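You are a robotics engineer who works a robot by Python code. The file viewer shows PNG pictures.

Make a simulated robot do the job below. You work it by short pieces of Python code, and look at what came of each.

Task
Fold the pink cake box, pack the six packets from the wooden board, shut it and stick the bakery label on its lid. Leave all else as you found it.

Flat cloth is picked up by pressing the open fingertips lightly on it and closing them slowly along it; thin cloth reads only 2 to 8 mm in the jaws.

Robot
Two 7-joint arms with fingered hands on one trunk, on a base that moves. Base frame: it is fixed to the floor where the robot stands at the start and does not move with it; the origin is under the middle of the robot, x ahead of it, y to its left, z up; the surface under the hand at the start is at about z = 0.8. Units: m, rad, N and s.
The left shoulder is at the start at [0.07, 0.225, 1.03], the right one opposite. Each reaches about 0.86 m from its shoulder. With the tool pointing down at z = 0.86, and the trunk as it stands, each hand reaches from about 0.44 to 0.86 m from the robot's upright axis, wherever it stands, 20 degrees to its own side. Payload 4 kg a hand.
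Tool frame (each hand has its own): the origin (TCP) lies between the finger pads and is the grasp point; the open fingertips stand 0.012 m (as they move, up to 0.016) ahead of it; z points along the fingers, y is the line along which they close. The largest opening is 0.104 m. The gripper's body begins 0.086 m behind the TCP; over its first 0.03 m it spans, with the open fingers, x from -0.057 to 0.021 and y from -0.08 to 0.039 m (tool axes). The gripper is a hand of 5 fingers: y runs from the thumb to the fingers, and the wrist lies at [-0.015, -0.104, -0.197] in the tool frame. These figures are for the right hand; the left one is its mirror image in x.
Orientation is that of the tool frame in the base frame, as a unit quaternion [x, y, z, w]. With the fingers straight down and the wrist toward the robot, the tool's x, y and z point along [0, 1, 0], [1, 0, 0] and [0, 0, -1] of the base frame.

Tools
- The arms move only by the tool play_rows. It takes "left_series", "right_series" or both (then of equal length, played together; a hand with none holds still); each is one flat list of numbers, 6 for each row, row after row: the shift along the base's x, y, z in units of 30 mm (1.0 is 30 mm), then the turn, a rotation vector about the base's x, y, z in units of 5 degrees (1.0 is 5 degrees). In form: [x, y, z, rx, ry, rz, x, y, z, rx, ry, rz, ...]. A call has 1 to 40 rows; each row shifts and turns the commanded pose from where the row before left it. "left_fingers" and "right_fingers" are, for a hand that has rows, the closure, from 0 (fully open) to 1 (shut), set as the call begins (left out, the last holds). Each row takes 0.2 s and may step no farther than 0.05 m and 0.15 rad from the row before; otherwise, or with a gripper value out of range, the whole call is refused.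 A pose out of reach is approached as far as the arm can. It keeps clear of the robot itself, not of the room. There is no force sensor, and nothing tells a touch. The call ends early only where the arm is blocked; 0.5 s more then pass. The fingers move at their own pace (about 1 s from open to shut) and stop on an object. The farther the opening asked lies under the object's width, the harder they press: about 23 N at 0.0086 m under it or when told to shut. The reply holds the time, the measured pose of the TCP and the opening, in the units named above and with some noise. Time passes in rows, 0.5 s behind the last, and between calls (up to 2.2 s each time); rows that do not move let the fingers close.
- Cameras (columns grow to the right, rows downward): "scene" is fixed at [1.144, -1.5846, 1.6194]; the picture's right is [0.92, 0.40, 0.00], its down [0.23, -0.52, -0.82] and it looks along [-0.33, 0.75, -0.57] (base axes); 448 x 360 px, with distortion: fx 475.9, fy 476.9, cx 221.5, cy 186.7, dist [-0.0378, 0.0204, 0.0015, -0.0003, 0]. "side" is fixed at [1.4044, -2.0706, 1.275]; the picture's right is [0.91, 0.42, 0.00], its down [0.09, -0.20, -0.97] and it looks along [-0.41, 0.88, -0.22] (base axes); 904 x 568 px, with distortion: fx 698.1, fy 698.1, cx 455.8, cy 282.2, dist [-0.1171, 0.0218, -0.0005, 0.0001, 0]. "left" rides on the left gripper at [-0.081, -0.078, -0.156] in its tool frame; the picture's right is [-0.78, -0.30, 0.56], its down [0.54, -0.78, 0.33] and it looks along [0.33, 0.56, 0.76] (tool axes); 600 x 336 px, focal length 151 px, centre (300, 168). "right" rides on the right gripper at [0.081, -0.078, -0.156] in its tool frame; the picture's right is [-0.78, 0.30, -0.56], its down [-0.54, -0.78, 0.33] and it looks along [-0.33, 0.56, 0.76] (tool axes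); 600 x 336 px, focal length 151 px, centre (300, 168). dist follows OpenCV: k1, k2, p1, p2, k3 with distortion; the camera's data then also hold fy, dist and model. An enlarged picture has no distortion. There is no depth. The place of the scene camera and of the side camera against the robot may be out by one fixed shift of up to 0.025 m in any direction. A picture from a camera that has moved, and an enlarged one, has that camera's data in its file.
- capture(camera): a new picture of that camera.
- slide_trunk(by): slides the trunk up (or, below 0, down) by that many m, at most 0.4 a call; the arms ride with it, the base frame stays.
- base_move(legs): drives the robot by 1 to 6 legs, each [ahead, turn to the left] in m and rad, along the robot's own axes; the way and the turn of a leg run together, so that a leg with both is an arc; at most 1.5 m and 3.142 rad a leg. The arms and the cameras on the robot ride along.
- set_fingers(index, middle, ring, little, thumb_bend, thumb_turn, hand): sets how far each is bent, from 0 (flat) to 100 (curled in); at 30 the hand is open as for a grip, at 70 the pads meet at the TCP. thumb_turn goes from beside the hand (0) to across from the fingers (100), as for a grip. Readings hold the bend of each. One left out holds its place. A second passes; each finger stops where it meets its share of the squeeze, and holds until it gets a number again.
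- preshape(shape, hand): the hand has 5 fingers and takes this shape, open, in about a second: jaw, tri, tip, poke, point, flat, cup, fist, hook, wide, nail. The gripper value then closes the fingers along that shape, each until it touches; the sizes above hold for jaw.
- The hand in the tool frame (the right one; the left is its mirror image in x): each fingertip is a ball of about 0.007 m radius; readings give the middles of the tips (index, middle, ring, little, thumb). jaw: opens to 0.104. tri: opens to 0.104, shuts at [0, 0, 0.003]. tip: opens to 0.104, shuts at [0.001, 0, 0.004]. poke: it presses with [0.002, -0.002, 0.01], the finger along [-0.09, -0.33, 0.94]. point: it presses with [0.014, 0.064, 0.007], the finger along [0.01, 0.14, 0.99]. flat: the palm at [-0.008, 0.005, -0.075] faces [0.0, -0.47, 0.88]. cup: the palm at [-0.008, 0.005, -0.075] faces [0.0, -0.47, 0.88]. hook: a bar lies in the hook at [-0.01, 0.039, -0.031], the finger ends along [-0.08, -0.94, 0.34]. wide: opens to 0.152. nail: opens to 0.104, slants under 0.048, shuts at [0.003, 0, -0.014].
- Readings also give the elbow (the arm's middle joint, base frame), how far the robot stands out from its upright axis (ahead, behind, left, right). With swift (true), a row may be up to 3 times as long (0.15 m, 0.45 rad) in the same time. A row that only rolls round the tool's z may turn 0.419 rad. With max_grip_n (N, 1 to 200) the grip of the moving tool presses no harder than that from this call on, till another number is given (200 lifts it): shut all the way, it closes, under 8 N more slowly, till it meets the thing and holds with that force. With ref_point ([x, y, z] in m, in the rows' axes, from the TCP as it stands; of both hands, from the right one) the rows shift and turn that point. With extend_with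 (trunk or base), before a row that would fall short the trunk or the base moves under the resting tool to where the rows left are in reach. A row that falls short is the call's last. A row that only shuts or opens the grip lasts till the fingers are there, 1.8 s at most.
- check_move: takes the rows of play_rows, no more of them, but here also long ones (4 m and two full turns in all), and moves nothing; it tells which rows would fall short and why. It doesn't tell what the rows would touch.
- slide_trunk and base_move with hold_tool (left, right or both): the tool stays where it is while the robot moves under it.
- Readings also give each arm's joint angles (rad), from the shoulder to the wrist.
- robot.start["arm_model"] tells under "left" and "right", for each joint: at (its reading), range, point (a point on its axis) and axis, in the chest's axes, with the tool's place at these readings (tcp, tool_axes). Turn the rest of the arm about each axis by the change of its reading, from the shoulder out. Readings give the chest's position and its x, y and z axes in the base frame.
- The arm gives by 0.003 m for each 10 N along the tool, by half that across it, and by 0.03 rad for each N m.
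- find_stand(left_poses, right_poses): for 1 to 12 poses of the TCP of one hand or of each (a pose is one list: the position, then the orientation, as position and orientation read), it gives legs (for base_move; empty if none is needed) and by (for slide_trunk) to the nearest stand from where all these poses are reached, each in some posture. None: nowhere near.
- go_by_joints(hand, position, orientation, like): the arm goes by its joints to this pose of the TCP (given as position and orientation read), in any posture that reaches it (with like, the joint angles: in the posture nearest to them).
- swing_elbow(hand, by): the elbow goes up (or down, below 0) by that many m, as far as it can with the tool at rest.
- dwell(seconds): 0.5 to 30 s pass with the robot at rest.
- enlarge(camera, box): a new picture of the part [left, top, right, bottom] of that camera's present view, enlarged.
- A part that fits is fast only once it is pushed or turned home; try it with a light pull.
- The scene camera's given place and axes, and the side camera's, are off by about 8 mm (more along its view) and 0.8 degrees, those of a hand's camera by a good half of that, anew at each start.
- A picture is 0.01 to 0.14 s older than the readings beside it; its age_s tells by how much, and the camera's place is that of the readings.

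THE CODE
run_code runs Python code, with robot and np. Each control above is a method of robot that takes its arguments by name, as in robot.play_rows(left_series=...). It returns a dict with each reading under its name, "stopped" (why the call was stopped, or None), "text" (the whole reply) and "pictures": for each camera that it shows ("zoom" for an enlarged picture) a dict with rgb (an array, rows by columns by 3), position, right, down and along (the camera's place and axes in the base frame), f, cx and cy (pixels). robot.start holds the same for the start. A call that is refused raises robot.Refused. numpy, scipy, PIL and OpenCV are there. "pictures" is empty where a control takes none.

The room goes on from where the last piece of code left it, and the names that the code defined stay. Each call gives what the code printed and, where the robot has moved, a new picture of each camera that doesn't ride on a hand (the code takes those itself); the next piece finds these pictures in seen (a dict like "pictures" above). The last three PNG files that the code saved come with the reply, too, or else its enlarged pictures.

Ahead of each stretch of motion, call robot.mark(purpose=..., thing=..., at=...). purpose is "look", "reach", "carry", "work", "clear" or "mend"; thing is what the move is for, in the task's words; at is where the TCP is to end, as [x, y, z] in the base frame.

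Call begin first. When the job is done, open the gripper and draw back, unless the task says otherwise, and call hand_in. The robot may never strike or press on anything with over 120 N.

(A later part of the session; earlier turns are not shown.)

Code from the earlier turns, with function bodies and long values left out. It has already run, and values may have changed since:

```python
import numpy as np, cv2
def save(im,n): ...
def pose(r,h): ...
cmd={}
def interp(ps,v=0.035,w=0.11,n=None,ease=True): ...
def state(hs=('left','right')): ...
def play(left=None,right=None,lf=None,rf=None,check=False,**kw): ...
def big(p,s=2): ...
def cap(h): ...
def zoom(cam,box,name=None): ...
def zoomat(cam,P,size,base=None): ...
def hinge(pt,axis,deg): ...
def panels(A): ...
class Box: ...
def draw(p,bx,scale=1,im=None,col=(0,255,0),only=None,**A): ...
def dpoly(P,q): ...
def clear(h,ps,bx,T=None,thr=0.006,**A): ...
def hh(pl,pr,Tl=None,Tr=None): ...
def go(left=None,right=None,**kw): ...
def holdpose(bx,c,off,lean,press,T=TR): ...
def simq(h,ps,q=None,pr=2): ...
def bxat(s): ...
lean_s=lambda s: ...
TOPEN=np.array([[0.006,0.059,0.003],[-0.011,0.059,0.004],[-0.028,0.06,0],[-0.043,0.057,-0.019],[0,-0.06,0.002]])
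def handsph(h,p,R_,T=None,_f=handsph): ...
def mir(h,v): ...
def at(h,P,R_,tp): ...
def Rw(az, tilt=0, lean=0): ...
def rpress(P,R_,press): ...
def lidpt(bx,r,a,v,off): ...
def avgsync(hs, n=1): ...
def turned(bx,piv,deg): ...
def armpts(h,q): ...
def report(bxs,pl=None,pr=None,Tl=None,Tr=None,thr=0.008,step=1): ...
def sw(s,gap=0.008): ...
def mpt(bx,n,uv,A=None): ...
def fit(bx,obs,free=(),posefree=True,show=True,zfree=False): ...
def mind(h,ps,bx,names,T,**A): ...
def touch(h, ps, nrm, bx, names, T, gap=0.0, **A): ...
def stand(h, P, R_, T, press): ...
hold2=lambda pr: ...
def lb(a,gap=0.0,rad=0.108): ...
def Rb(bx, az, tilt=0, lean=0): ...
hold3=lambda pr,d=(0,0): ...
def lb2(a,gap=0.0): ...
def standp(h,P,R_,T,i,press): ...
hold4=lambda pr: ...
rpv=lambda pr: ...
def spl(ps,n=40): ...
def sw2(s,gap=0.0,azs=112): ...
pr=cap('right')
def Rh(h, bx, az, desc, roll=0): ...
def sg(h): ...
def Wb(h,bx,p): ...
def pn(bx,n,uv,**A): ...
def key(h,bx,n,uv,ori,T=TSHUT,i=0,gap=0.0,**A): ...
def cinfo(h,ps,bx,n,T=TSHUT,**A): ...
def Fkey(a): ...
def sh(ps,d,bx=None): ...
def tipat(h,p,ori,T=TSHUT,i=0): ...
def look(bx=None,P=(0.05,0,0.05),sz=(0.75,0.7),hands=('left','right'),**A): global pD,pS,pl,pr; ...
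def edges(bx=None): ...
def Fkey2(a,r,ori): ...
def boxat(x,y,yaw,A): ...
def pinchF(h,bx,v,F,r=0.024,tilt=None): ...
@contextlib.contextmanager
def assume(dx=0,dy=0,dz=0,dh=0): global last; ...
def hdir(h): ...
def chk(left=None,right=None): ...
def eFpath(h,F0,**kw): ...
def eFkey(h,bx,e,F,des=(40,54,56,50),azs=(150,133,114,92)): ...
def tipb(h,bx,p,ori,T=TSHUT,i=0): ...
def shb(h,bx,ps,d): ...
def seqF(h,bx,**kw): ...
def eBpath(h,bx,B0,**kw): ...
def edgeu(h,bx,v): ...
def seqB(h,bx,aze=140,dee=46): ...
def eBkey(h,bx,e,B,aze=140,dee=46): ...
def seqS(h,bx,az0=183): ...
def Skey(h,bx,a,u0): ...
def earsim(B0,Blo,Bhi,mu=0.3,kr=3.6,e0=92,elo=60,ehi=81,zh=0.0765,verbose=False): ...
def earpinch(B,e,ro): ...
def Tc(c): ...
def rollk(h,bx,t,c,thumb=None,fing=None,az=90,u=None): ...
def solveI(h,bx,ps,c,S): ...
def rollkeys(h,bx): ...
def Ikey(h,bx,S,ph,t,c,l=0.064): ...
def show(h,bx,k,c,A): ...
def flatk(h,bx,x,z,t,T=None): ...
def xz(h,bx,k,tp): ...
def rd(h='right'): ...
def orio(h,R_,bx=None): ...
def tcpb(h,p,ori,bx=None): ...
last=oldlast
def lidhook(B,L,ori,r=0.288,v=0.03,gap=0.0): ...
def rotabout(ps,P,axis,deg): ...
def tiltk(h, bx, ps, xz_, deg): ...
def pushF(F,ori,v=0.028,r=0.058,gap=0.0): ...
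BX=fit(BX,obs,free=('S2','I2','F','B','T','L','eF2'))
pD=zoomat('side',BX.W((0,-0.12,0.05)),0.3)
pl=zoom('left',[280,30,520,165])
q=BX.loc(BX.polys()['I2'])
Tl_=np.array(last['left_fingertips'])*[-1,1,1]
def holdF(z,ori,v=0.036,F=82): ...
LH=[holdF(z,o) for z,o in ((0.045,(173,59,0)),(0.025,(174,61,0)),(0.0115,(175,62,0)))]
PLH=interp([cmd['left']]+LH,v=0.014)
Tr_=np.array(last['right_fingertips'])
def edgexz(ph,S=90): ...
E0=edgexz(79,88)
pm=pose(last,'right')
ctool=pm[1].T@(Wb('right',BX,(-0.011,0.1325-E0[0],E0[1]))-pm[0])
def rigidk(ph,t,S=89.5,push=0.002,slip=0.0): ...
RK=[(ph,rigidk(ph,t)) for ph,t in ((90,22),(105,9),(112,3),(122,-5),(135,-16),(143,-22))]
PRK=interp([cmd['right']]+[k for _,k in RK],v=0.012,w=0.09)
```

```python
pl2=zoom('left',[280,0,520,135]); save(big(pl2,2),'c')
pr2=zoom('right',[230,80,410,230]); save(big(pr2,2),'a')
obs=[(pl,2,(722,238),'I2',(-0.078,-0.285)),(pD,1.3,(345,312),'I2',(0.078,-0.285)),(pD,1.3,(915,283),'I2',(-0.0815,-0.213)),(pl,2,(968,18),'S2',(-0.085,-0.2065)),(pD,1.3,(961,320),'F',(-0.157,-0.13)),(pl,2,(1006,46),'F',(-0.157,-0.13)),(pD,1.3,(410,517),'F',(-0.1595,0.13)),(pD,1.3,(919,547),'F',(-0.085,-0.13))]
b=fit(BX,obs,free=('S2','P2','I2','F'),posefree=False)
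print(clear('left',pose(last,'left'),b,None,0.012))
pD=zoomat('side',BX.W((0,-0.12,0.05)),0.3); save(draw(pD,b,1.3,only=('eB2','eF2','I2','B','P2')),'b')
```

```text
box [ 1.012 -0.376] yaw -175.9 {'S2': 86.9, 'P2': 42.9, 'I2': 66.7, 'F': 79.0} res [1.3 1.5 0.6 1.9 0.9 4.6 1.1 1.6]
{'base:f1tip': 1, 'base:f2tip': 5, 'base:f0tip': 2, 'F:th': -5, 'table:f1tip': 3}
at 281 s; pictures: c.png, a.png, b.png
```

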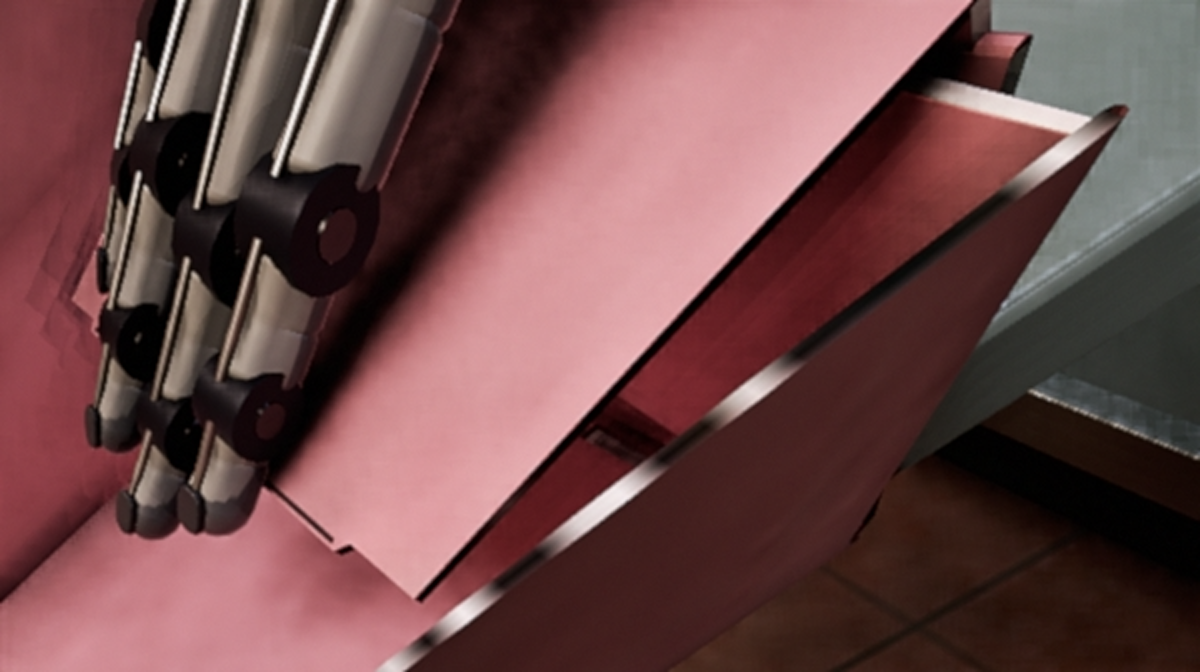

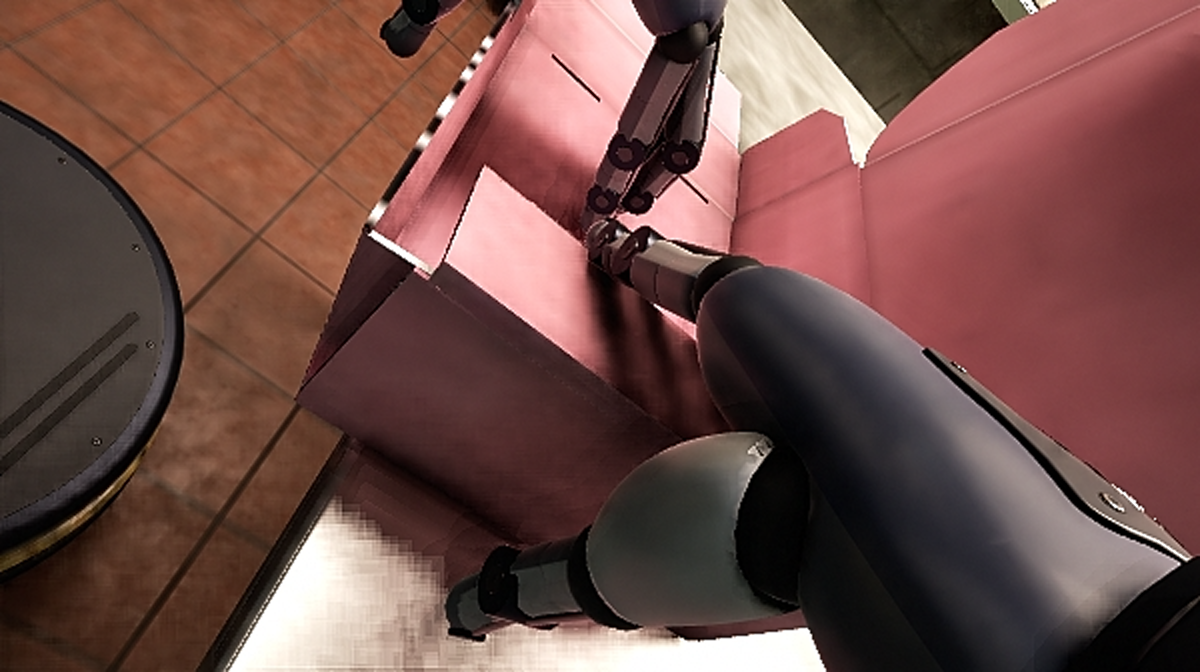

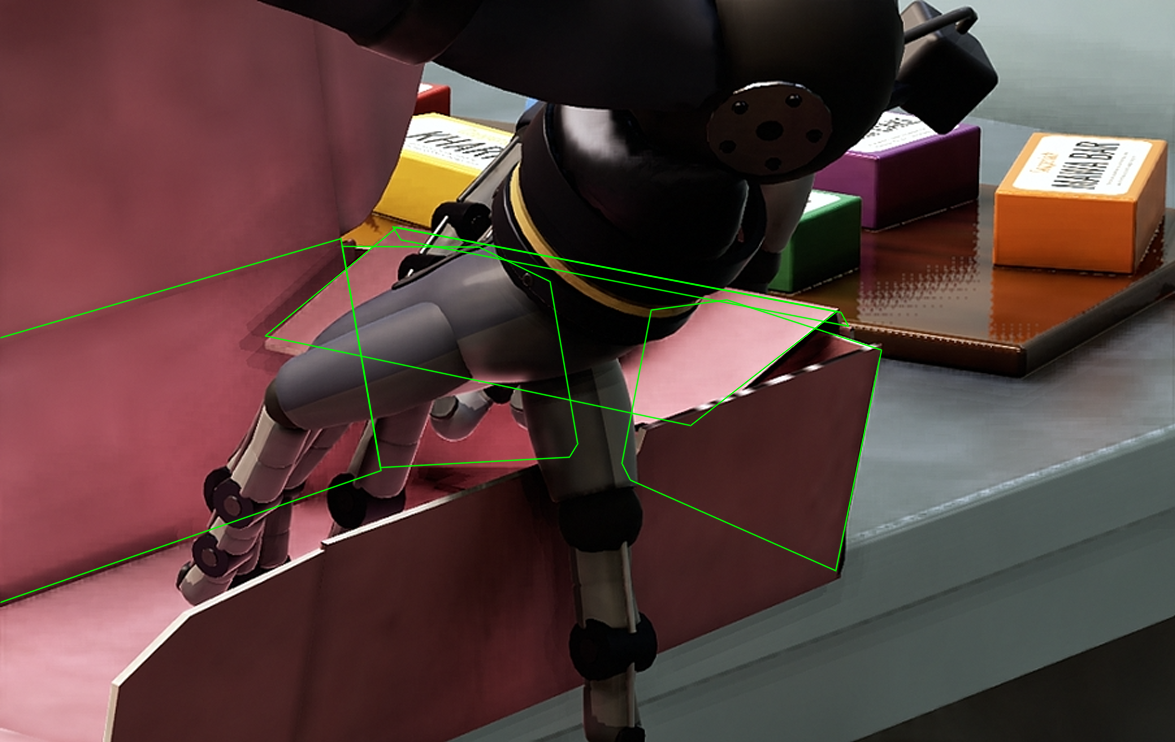

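```python
BX.A.update(S2=87.5,P2=43,I2=67,F=79)
def edgexz(ph,S=88.5,P=None):
    P=np.interp(ph,[110,180],[43,65]) if P is None else P
    q=BX.loc(BX.polys(S2=S,P2=P,I2=ph-P)['I2'])[2]; return np.array([0.1325+q[1],q[2]])
E0=edgexz(110,87.5); pm=pose(last,'right'); ctool=pm[1].T@(Wb('right',BX,(-0.011,0.1325-E0[0],E0[1]))-pm[0]); print(E0,'contact in tool',ctool)
def rigidk(ph,t,S=88.5,push=0.003,slip=0.0):
    e=edgexz(ph,S); a=np.radians(ph+S-180); n=np.array([-np.sin(a),-np.cos(a)]); e=e+n*push-slip*np.array([np.cos(a),-np.sin(a)])
    R_=Rh('right',BX,89.5,62.2-t,0); return (Wb('right',BX,(-0.011,0.1325-e[0],e[1]))-R_@ctool,R_)
RK=[rigidk(120,2),rigidk(129,-1),rigidk(129,-1,slip=0.009,push=0.004),rigidk(129,-2,slip=0.02,push=0.005)]
for k in RK: print(xz('right',BX,k,[0,0,0]),xz('right',BX,k,Tr_[4]),xz('right',BX,k,Tr_[0]),xz('right',BX,k,Tr_[1]),{a:b for a,b in clear('right',k,BX,None,0.012,S2=88.5,P2=50,I2=79).items()})
PRK=interp([cmd['right']]+RK,v=0.007,w=0.075); print(len(PRK),chk(None,PRK))
```

```text
[0.07  0.057] contact in tool [-0.011  0.083 -0.021]
(-0.018, 0.018) (-0.045, 0.01) (0.077, 0.045) (0.083, 0.035) {'eB2:f3': 11, 'P2:f3': 7, 'I2:f3tip': 7, 'I2:f3': 7, 'I2:f0tip': 12, 'table:thtip': 5}
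(-0.025, 0.013) (-0.053, 0.006) (0.071, 0.035) (0.076, 0.025) {'eF2:palm': 11, 'eF2:f0': 8, 'eB2:f3': 3, 'S2:palm': 10, 'S2:f0': 11, 'S2:f2': 12, 'S2:f3': 6, 'P2:palm': 6, 'P2:f0': 5, 'P2:f2': 7, 'P2:f3': -1, 'P2:f1': 10, 'I2:f3tip': -3, 'I2:palm': 6, 'I2:f1tip': 6, 'I2:f2tip': 1, 'I2:f0': 2, 'I2:f2': 4, 'I2:f3': -3, 'I2:f0tip': 1, 'I2:f1': 9, 'table:thtip': 1}
(-0.033, 0.017) (-0.06, 0.011) (0.063, 0.04) (0.069, 0.029) {'eF2:f0': 8, 'eB2:f3': 2, 'S2:f0': 11, 'S2:f3': 5, 'P2:palm': 12, 'P2:f0': 5, 'P2:f2': 7, 'P2:f3': -2, 'I2:f3tip': -4, 'I2:palm': 12, 'I2:f1tip': 2, 'I2:f2tip': -3, 'I2:f0': 1, 'I2:f2': 3, 'I2:f3': -4, 'I2:f0tip': -1, 'I2:f1': 8, 'table:thtip': 6}
(-0.042, 0.025) (-0.07, 0.018) (0.054, 0.046) (0.059, 0.035) {'eF2:f0': 8, 'eB2:f3': 1, 'S2:f0': 11, 'S2:f3': 4, 'P2:f0': 5, 'P2:f2': 8, 'P2:f3': -3, 'I2:f3tip': -5, 'I2:f1tip': -4, 'I2:f2tip': -4, 'I2:f0': 1, 'I2:f2': 3, 'I2:f3': -4, 'I2:f0tip': -2, 'I2:f1': 7}
7 every row is in reach
at 283 s; pictures: scene, side
```

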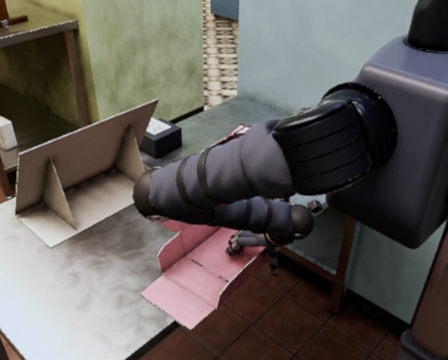

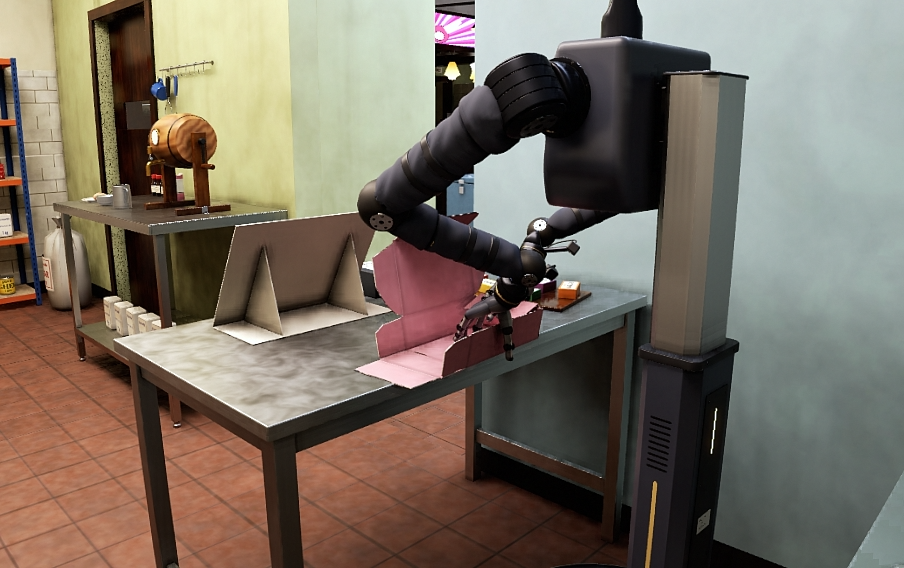

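```python
RK=[rigidk(119,0),rigidk(127,-3),rigidk(127,-3,slip=0.009,push=0.004),rigidk(127,-4,slip=0.02,push=0.005)]
PRK=interp([cmd['right']]+RK,v=0.006,w=0.075)
go(None,PRK)
rd('right'); BX.A.update(S2=87,P2=48,I2=80)
look(BX,P=(0.0,-0.08,0.05),sz=(0.4,0.35))
pl2=zoom('left',[280,0,520,135]); save(big(pl2,2),'a')
```

```text
8 rows: every row is in reach
right fingertips at the last pose, as now bent (base frame): [[0.882, -0.624, 0.852], [0.861, -0.623, 0.84], [0.841, -0.611, 0.847], [0.827, -0.586, 0.863], [0.906, -0.499, 0.826]]
right pos [ 0.899 -0.526  0.833] err mm [ 0.5 -1.1  1.9] rot [-0.6  0.3 -0.3] w 0.1092 q [ 0.82  0.9  -1.47  1.67 -1.52  0.81  1.99] elb [ 1.161 -0.318  1.171]
[2.0, 4.0, 1.0, 1.0, 32.0, 100.0] x,z: [(0.054, 0.047), (0.059, 0.037), (0.057, 0.047), (0.037, 0.062), (-0.068, 0.026)] u [-0.032 -0.012  0.01   0.031 -0.022] err [-0.8  0.9  1.9]
at 290 s; pictures: scene, side, b.png, c.png, a.png
```

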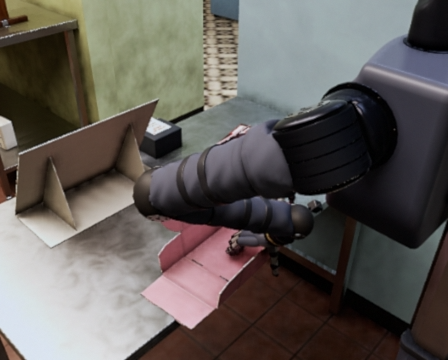

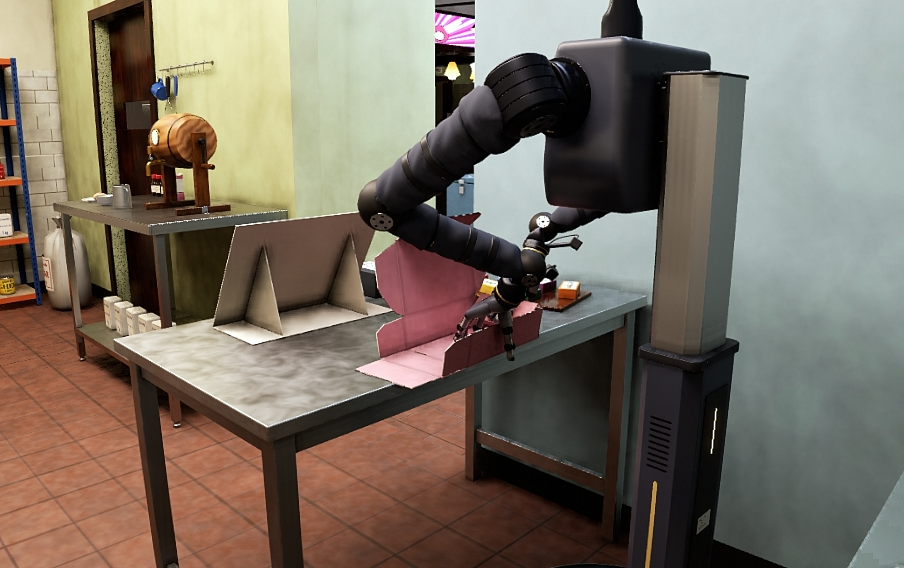

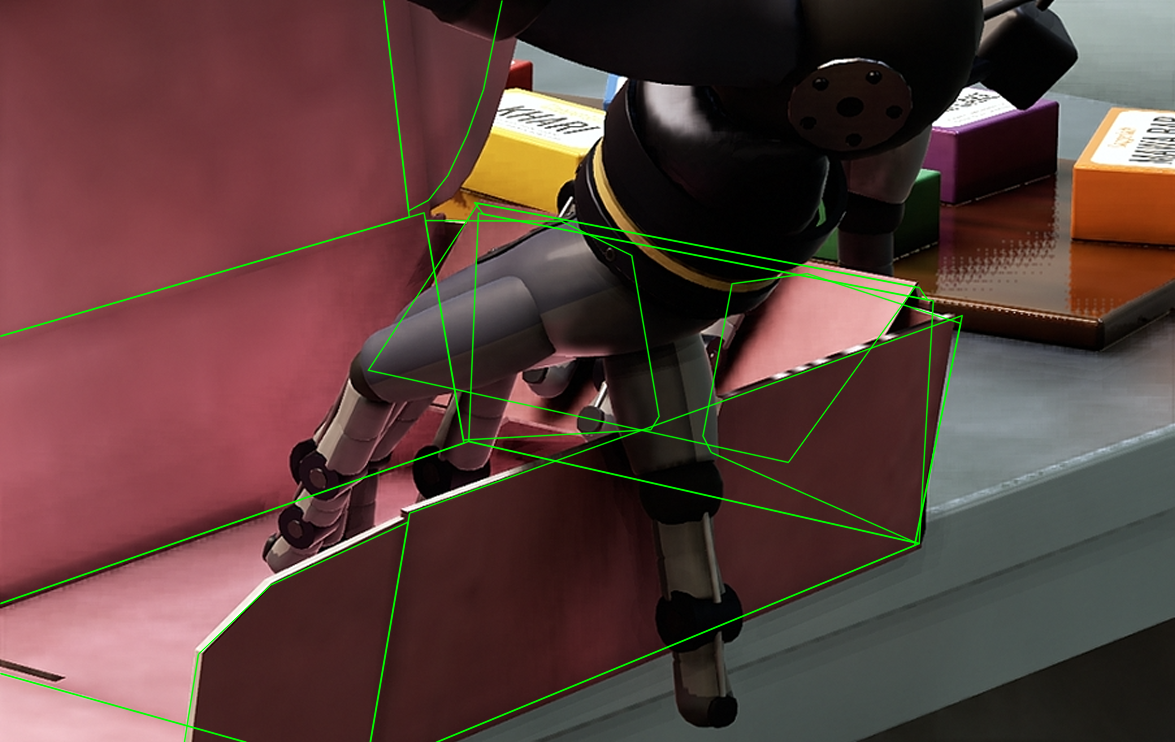

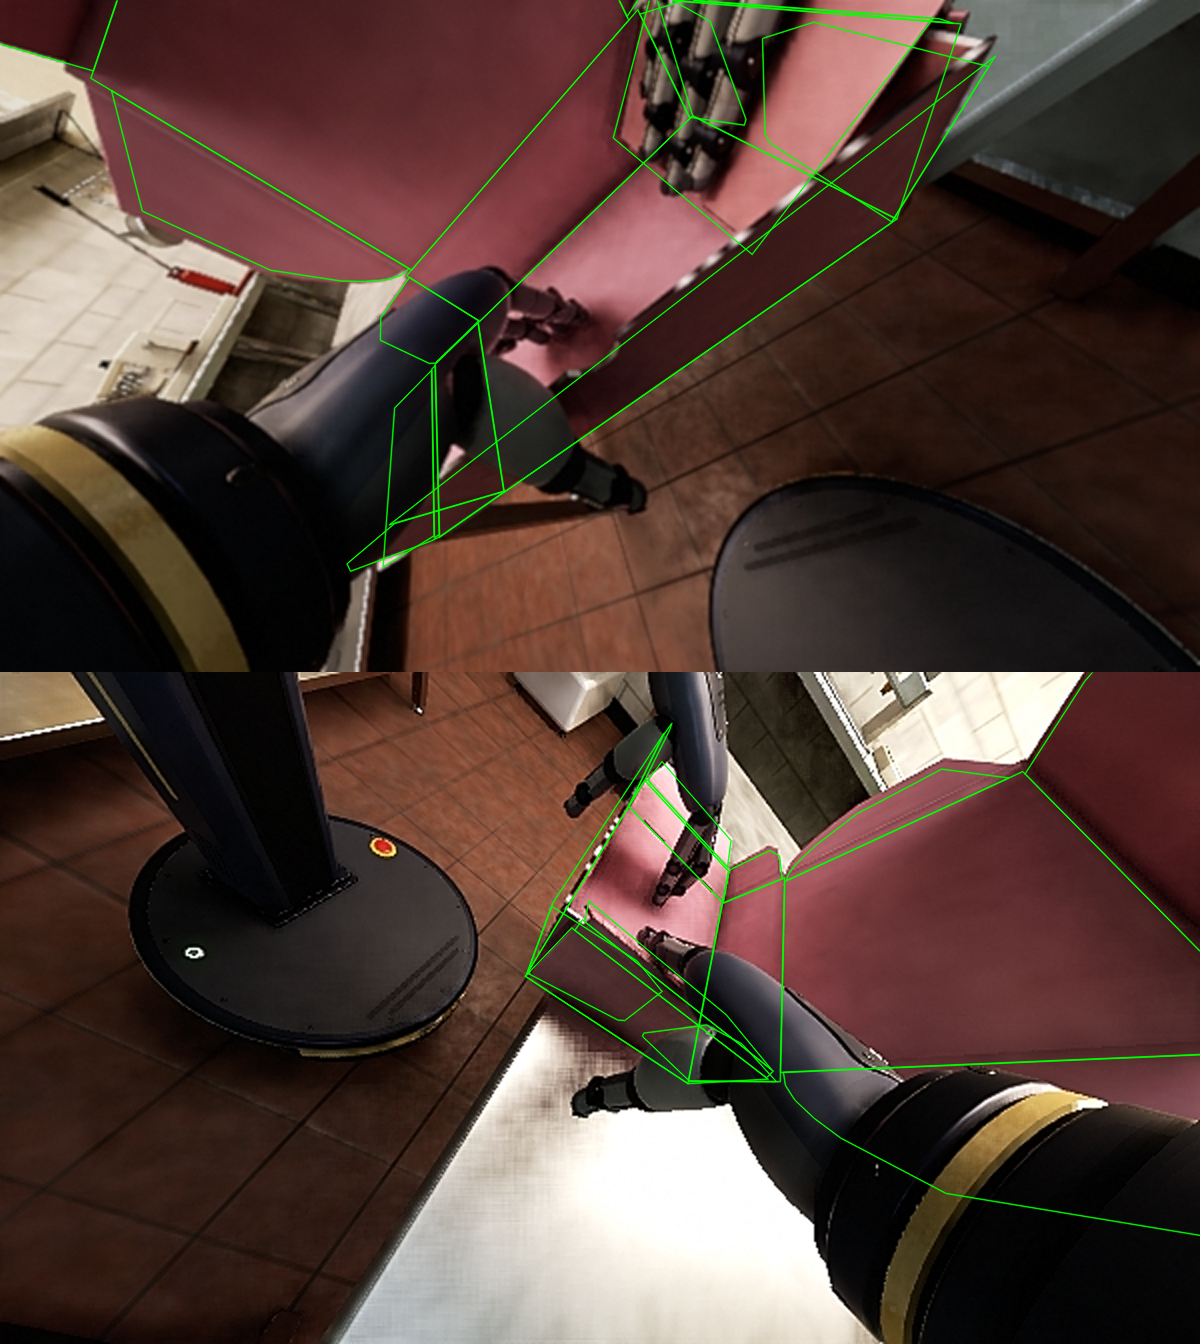

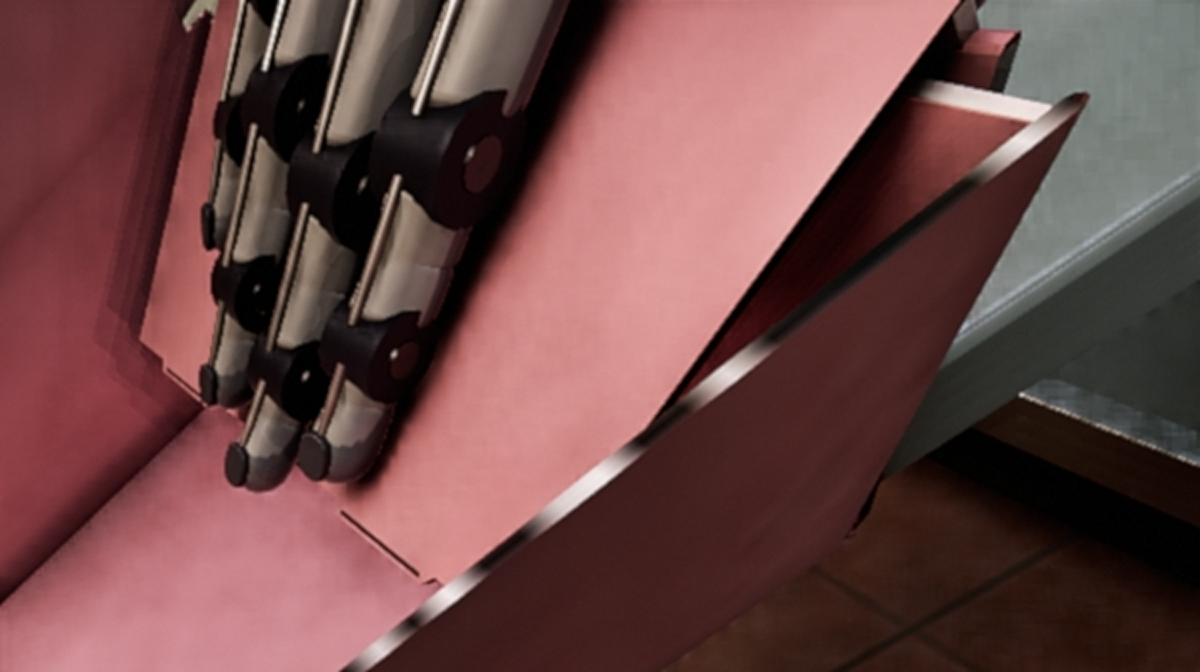

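```python
def pinchS(h,bx,x,z,t=2,u=-0.008,az=90): return (Wb(h,bx,(u,0.1325-x,z)),Rh(h,bx,az,62.2-t,0))
c_=cmd['right']; print(BX.loc(c_[0]))
ks=[pinchS('right',BX,x,z,t,u) for x,z,t,u in ((-0.036,0.031,-4,-0.019),(-0.028,0.032,-3,-0.018),(-0.019,0.032,-2,-0.017),(-0.010,0.031,-1,-0.016),(-0.003,0.030,0,-0.015),(0.002,0.029,1,-0.014),(0.004,0.028,1,-0.014),(0.004,0.028,1,-0.014))]
robot.mark(purpose='work',thing='pink cake box: press the right inner wall out against the ears',at=list(map(float,ks[-1][0])))
go(None,ks,rf=0.88)
rd('right'); BX.A.update(S2=89,P2=70,I2=105,B=83,F=83)
look(BX,P=(0.0,-0.08,0.05),sz=(0.4,0.35))
pl2=zoom('left',[280,0,520,135]); save(big(pl2,2),'a')
```

```text
[-0.021 -0.174  0.029]
8 rows: every row is in reach
right fingertips at the last pose, as now bent (base frame): [[0.864, -0.66, 0.855], [0.841, -0.664, 0.849], [0.822, -0.651, 0.855], [0.809, -0.625, 0.868], [0.888, -0.542, 0.823]]
right pos [ 0.88  -0.562  0.833] err mm [0.2 5.1 3.4] rot [-0.2  0.6 -0.4] w 0.0417 q [ 0.8   0.83 -1.44  1.65 -1.48  0.78  1.98] elb [ 1.145 -0.329  1.154]
[33.0, 33.0, 35.0, 36.0, 33.0, 100.0] x,z: [(0.053, 0.029), (0.054, 0.029), (0.052, 0.032), (0.051, 0.05), (-0.005, 0.027)] u [-0.019 -0.001  0.016  0.03  -0.013] err [ 1.1 -5.   3.4]
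at 294 s; pictures: scene, side, b.png, c.png, a.png
```

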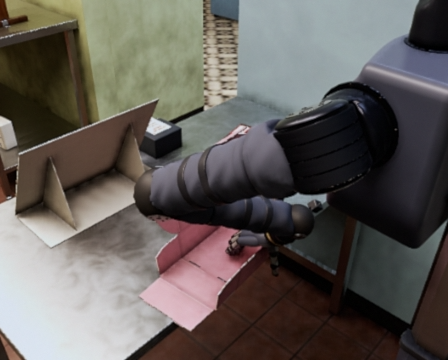

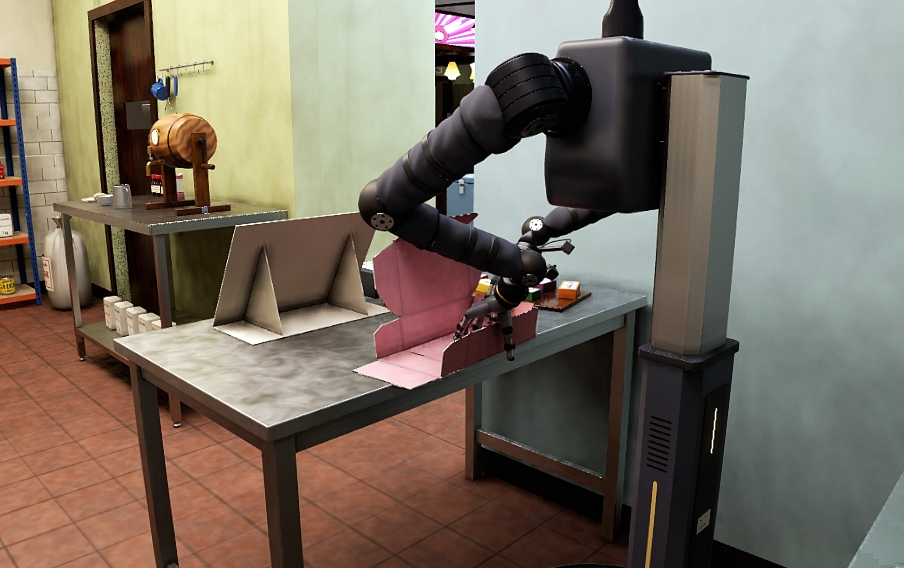

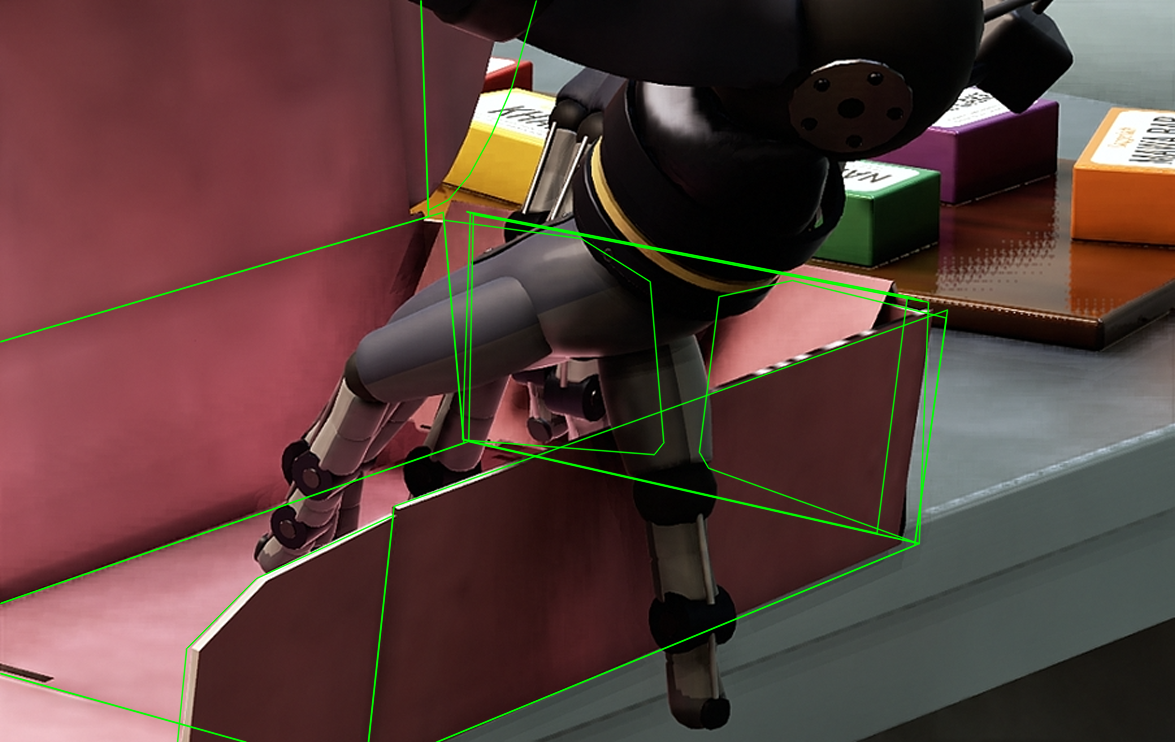

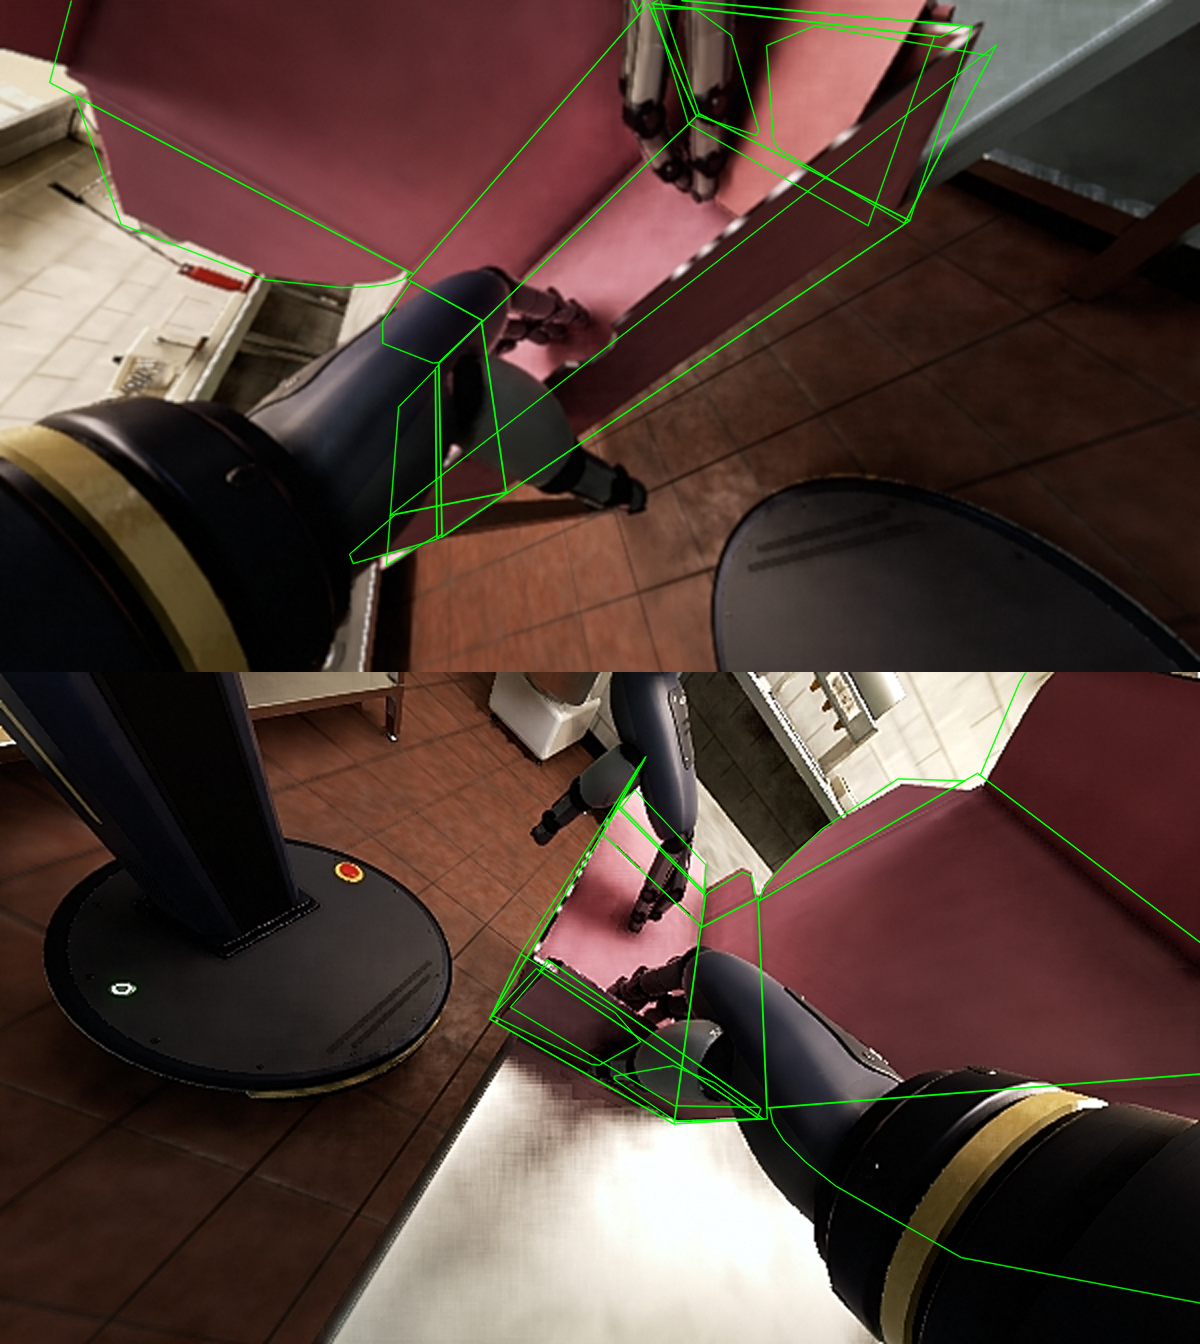

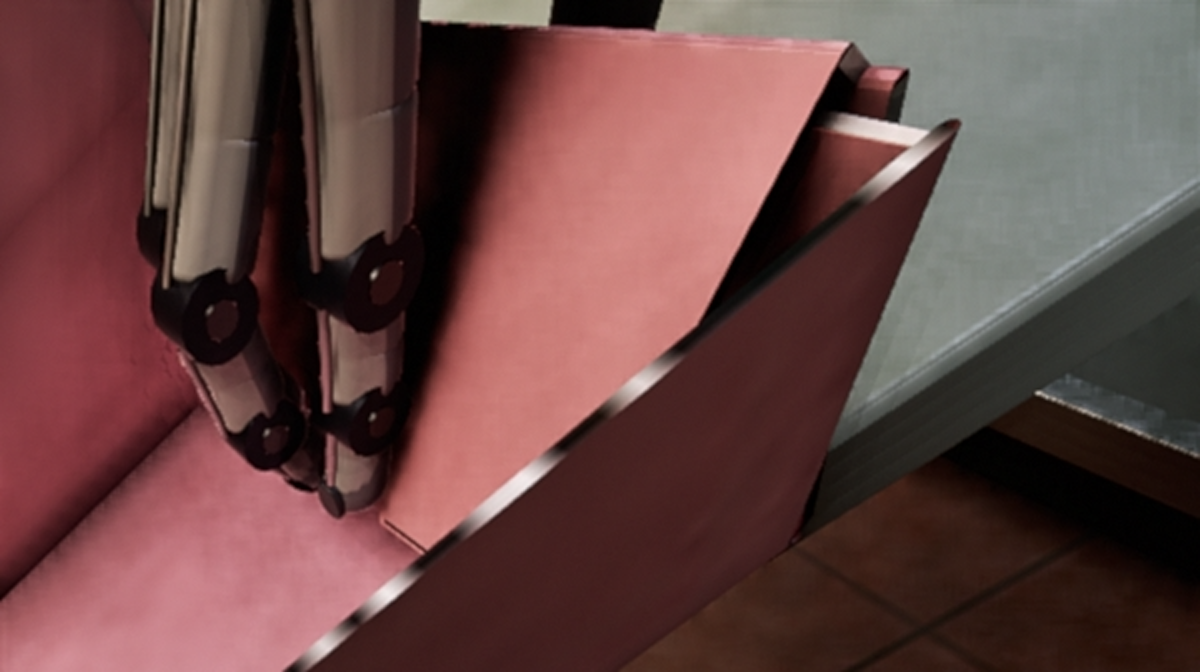

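```python
obs=[(pD,1.3,(930,312),'F',(-0.157,-0.13)),(pD,1.3,(900,541),'F',(-0.085,-0.13)),(pD,1.3,(394,509),'F',(-0.1595,0.13)),(pD,1.3,(892,282),'I2',(-0.0815,-0.213)),(pD,1.3,(50,678),'base',(0.028,0.1266)),(pD,1.3,(420,219),'B',(0.157,-0.13)),
(pl,2,(982,23),'F',(-0.157,-0.13)),(pl,2,(930,0),'I2',(-0.0815,-0.213)),(pl,2,(953,10),'S2',(-0.085,-0.2065)),(pl,2,(716,200),'I2',(-0.028,-0.288)),(pl,2,(125,226),'W1',(0.294,0.188)),(pr,2,(987,782-672),'L',(0.3245,0.118)),(pr,2,(678,1122-672),'base',(0.085,-0.1325))]
BXo=BX; BX.A.update(P2=50,I2=93); BX=fit(BX,obs,free=('S2','P2','I2','F','B','L'))
print('shift',BXo.loc(BX.o)); rd('right'); print(last['right_fingertips']); state(); print(xz('right',BX,cmd['right'],[0,0,0]))
print(clear('right',pose(last,'right'),BX,None,0.008))
q=BX.loc(BX.polys()['I2']); print('I2 x,z',[(round(0.1325+p[1],4),round(p[2],4)) for p in q])
```

```text
box [ 1.009 -0.377] yaw -174.3 {'S2': 88.0, 'P2': 36.6, 'I2': 106.1, 'F': 82.9, 'B': 83.5, 'L': 0.1} res [0.4 1.2 1.8 1.5 0.4 0.4 3.7 0.3 0.7 0.9 1.3 3.1 2. ]
shift [0.004 0.001 0.   ]
[33.0, 33.0, 35.0, 36.0, 33.0, 100.0] x,z: [(0.053, 0.029), (0.053, 0.029), (0.051, 0.032), (0.05, 0.05), (-0.005, 0.027)] u [-0.025 -0.007  0.01   0.024 -0.02 ] err [ 1.  -5.   3.4]
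[[0.0062, 0.0541, 0.0038], [-0.0111, 0.0548, 0.004], [-0.0284, 0.053, 0.0012], [-0.0431, 0.0532, -0.0165], [-0.0002, -0.0036, 0.0044]]
left pos [ 0.889 -0.74   0.811] err mm [-2.9  1.2  4. ] rot [0.5 2.  0.7] w 0.0963 q [ 1.01  0.24 -2.21  1.93  0.14 -1.56  2.22] elb [ 0.783 -0.985  1.139]
right pos [ 0.88  -0.562  0.833] err mm [0.2 5.1 3.4] rot [-0.2  0.6 -0.4] w 0.0417 q [ 0.8   0.83 -1.44  1.65 -1.48  0.78  1.98] elb [ 1.145 -0.329  1.154]
(0.004, 0.028)
{'eF2:thtip': 0, 'eF2:th': 4, 'S2:thtip': -4, 'S2:th': -1, 'P2:th': 4, 'I2:f1tip': 1, 'I2:f2tip': 0, 'I2:f0tip': 0}
I2 x,z [(np.float64(0.0011), np.float64(0.0793)), (np.float64(0.0011), np.float64(0.0793)), (np.float64(0.0467), np.float64(0.0236)), (np.float64(0.0467), np.float64(0.0236))]
at 294 s; pictures: none, as the robot has not moved
```

```python
ks=[pinchS('right',BX,x,z,t,-0.02,az=89) for x,z,t in ((-0.002,0.028,1),(-0.004,0.025,1),(-0.004,0.022,1),(-0.004,0.020,1),(-0.004,0.018,1),(-0.004,0.017,1),(-0.004,0.017,1),(-0.004,0.017,1))]
print(BX.loc(cmd['right'][0]),orio('right',cmd['right'][1]))
go(None,ks,rf=1.0)
rd('right'); print(last['right_fingertips']); BX.A.update(S2=89,P2=60,I2=115)
look(BX,P=(0.0,-0.08,0.05),sz=(0.4,0.35))
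pl2=zoom('left',[280,0,520,135]); save(big(pl2,2),'a')
```

```text
[-0.021 -0.128  0.028] [91.6 61.2  0. ]
8 rows: every row is in reach
right fingertips at the last pose, as now bent (base frame): [[0.874, -0.613, 0.816], [0.857, -0.61, 0.816], [0.841, -0.604, 0.821], [0.826, -0.601, 0.838], [0.879, -0.56, 0.816]]
right pos [ 0.879 -0.557  0.829] err mm [-1.2  2.6 10.3] rot [-1.1  1.  -0.5] w 0.0412 q [ 0.79  0.82 -1.43  1.6  -1.42  0.81  1.86] elb [ 1.147 -0.326  1.154]
[32.0, 32.0, 34.0, 36.0, 74.0, 100.0] x,z: [(0.05, 0.026), (0.051, 0.026), (0.049, 0.03), (0.047, 0.046), (0.0, 0.027)] u [-0.025 -0.008  0.01   0.024 -0.019] err [ 1.7 -2.3 10.3]
[[0.0059, 0.0567, 0.0032], [-0.0106, 0.0573, 0.004], [-0.0288, 0.0554, -0.0003], [-0.0431, 0.0532, -0.0165], [0.0006, 0.0065, 0.0008]]
at 300 s; pictures: scene, side, b.png, c.png, a.png
```

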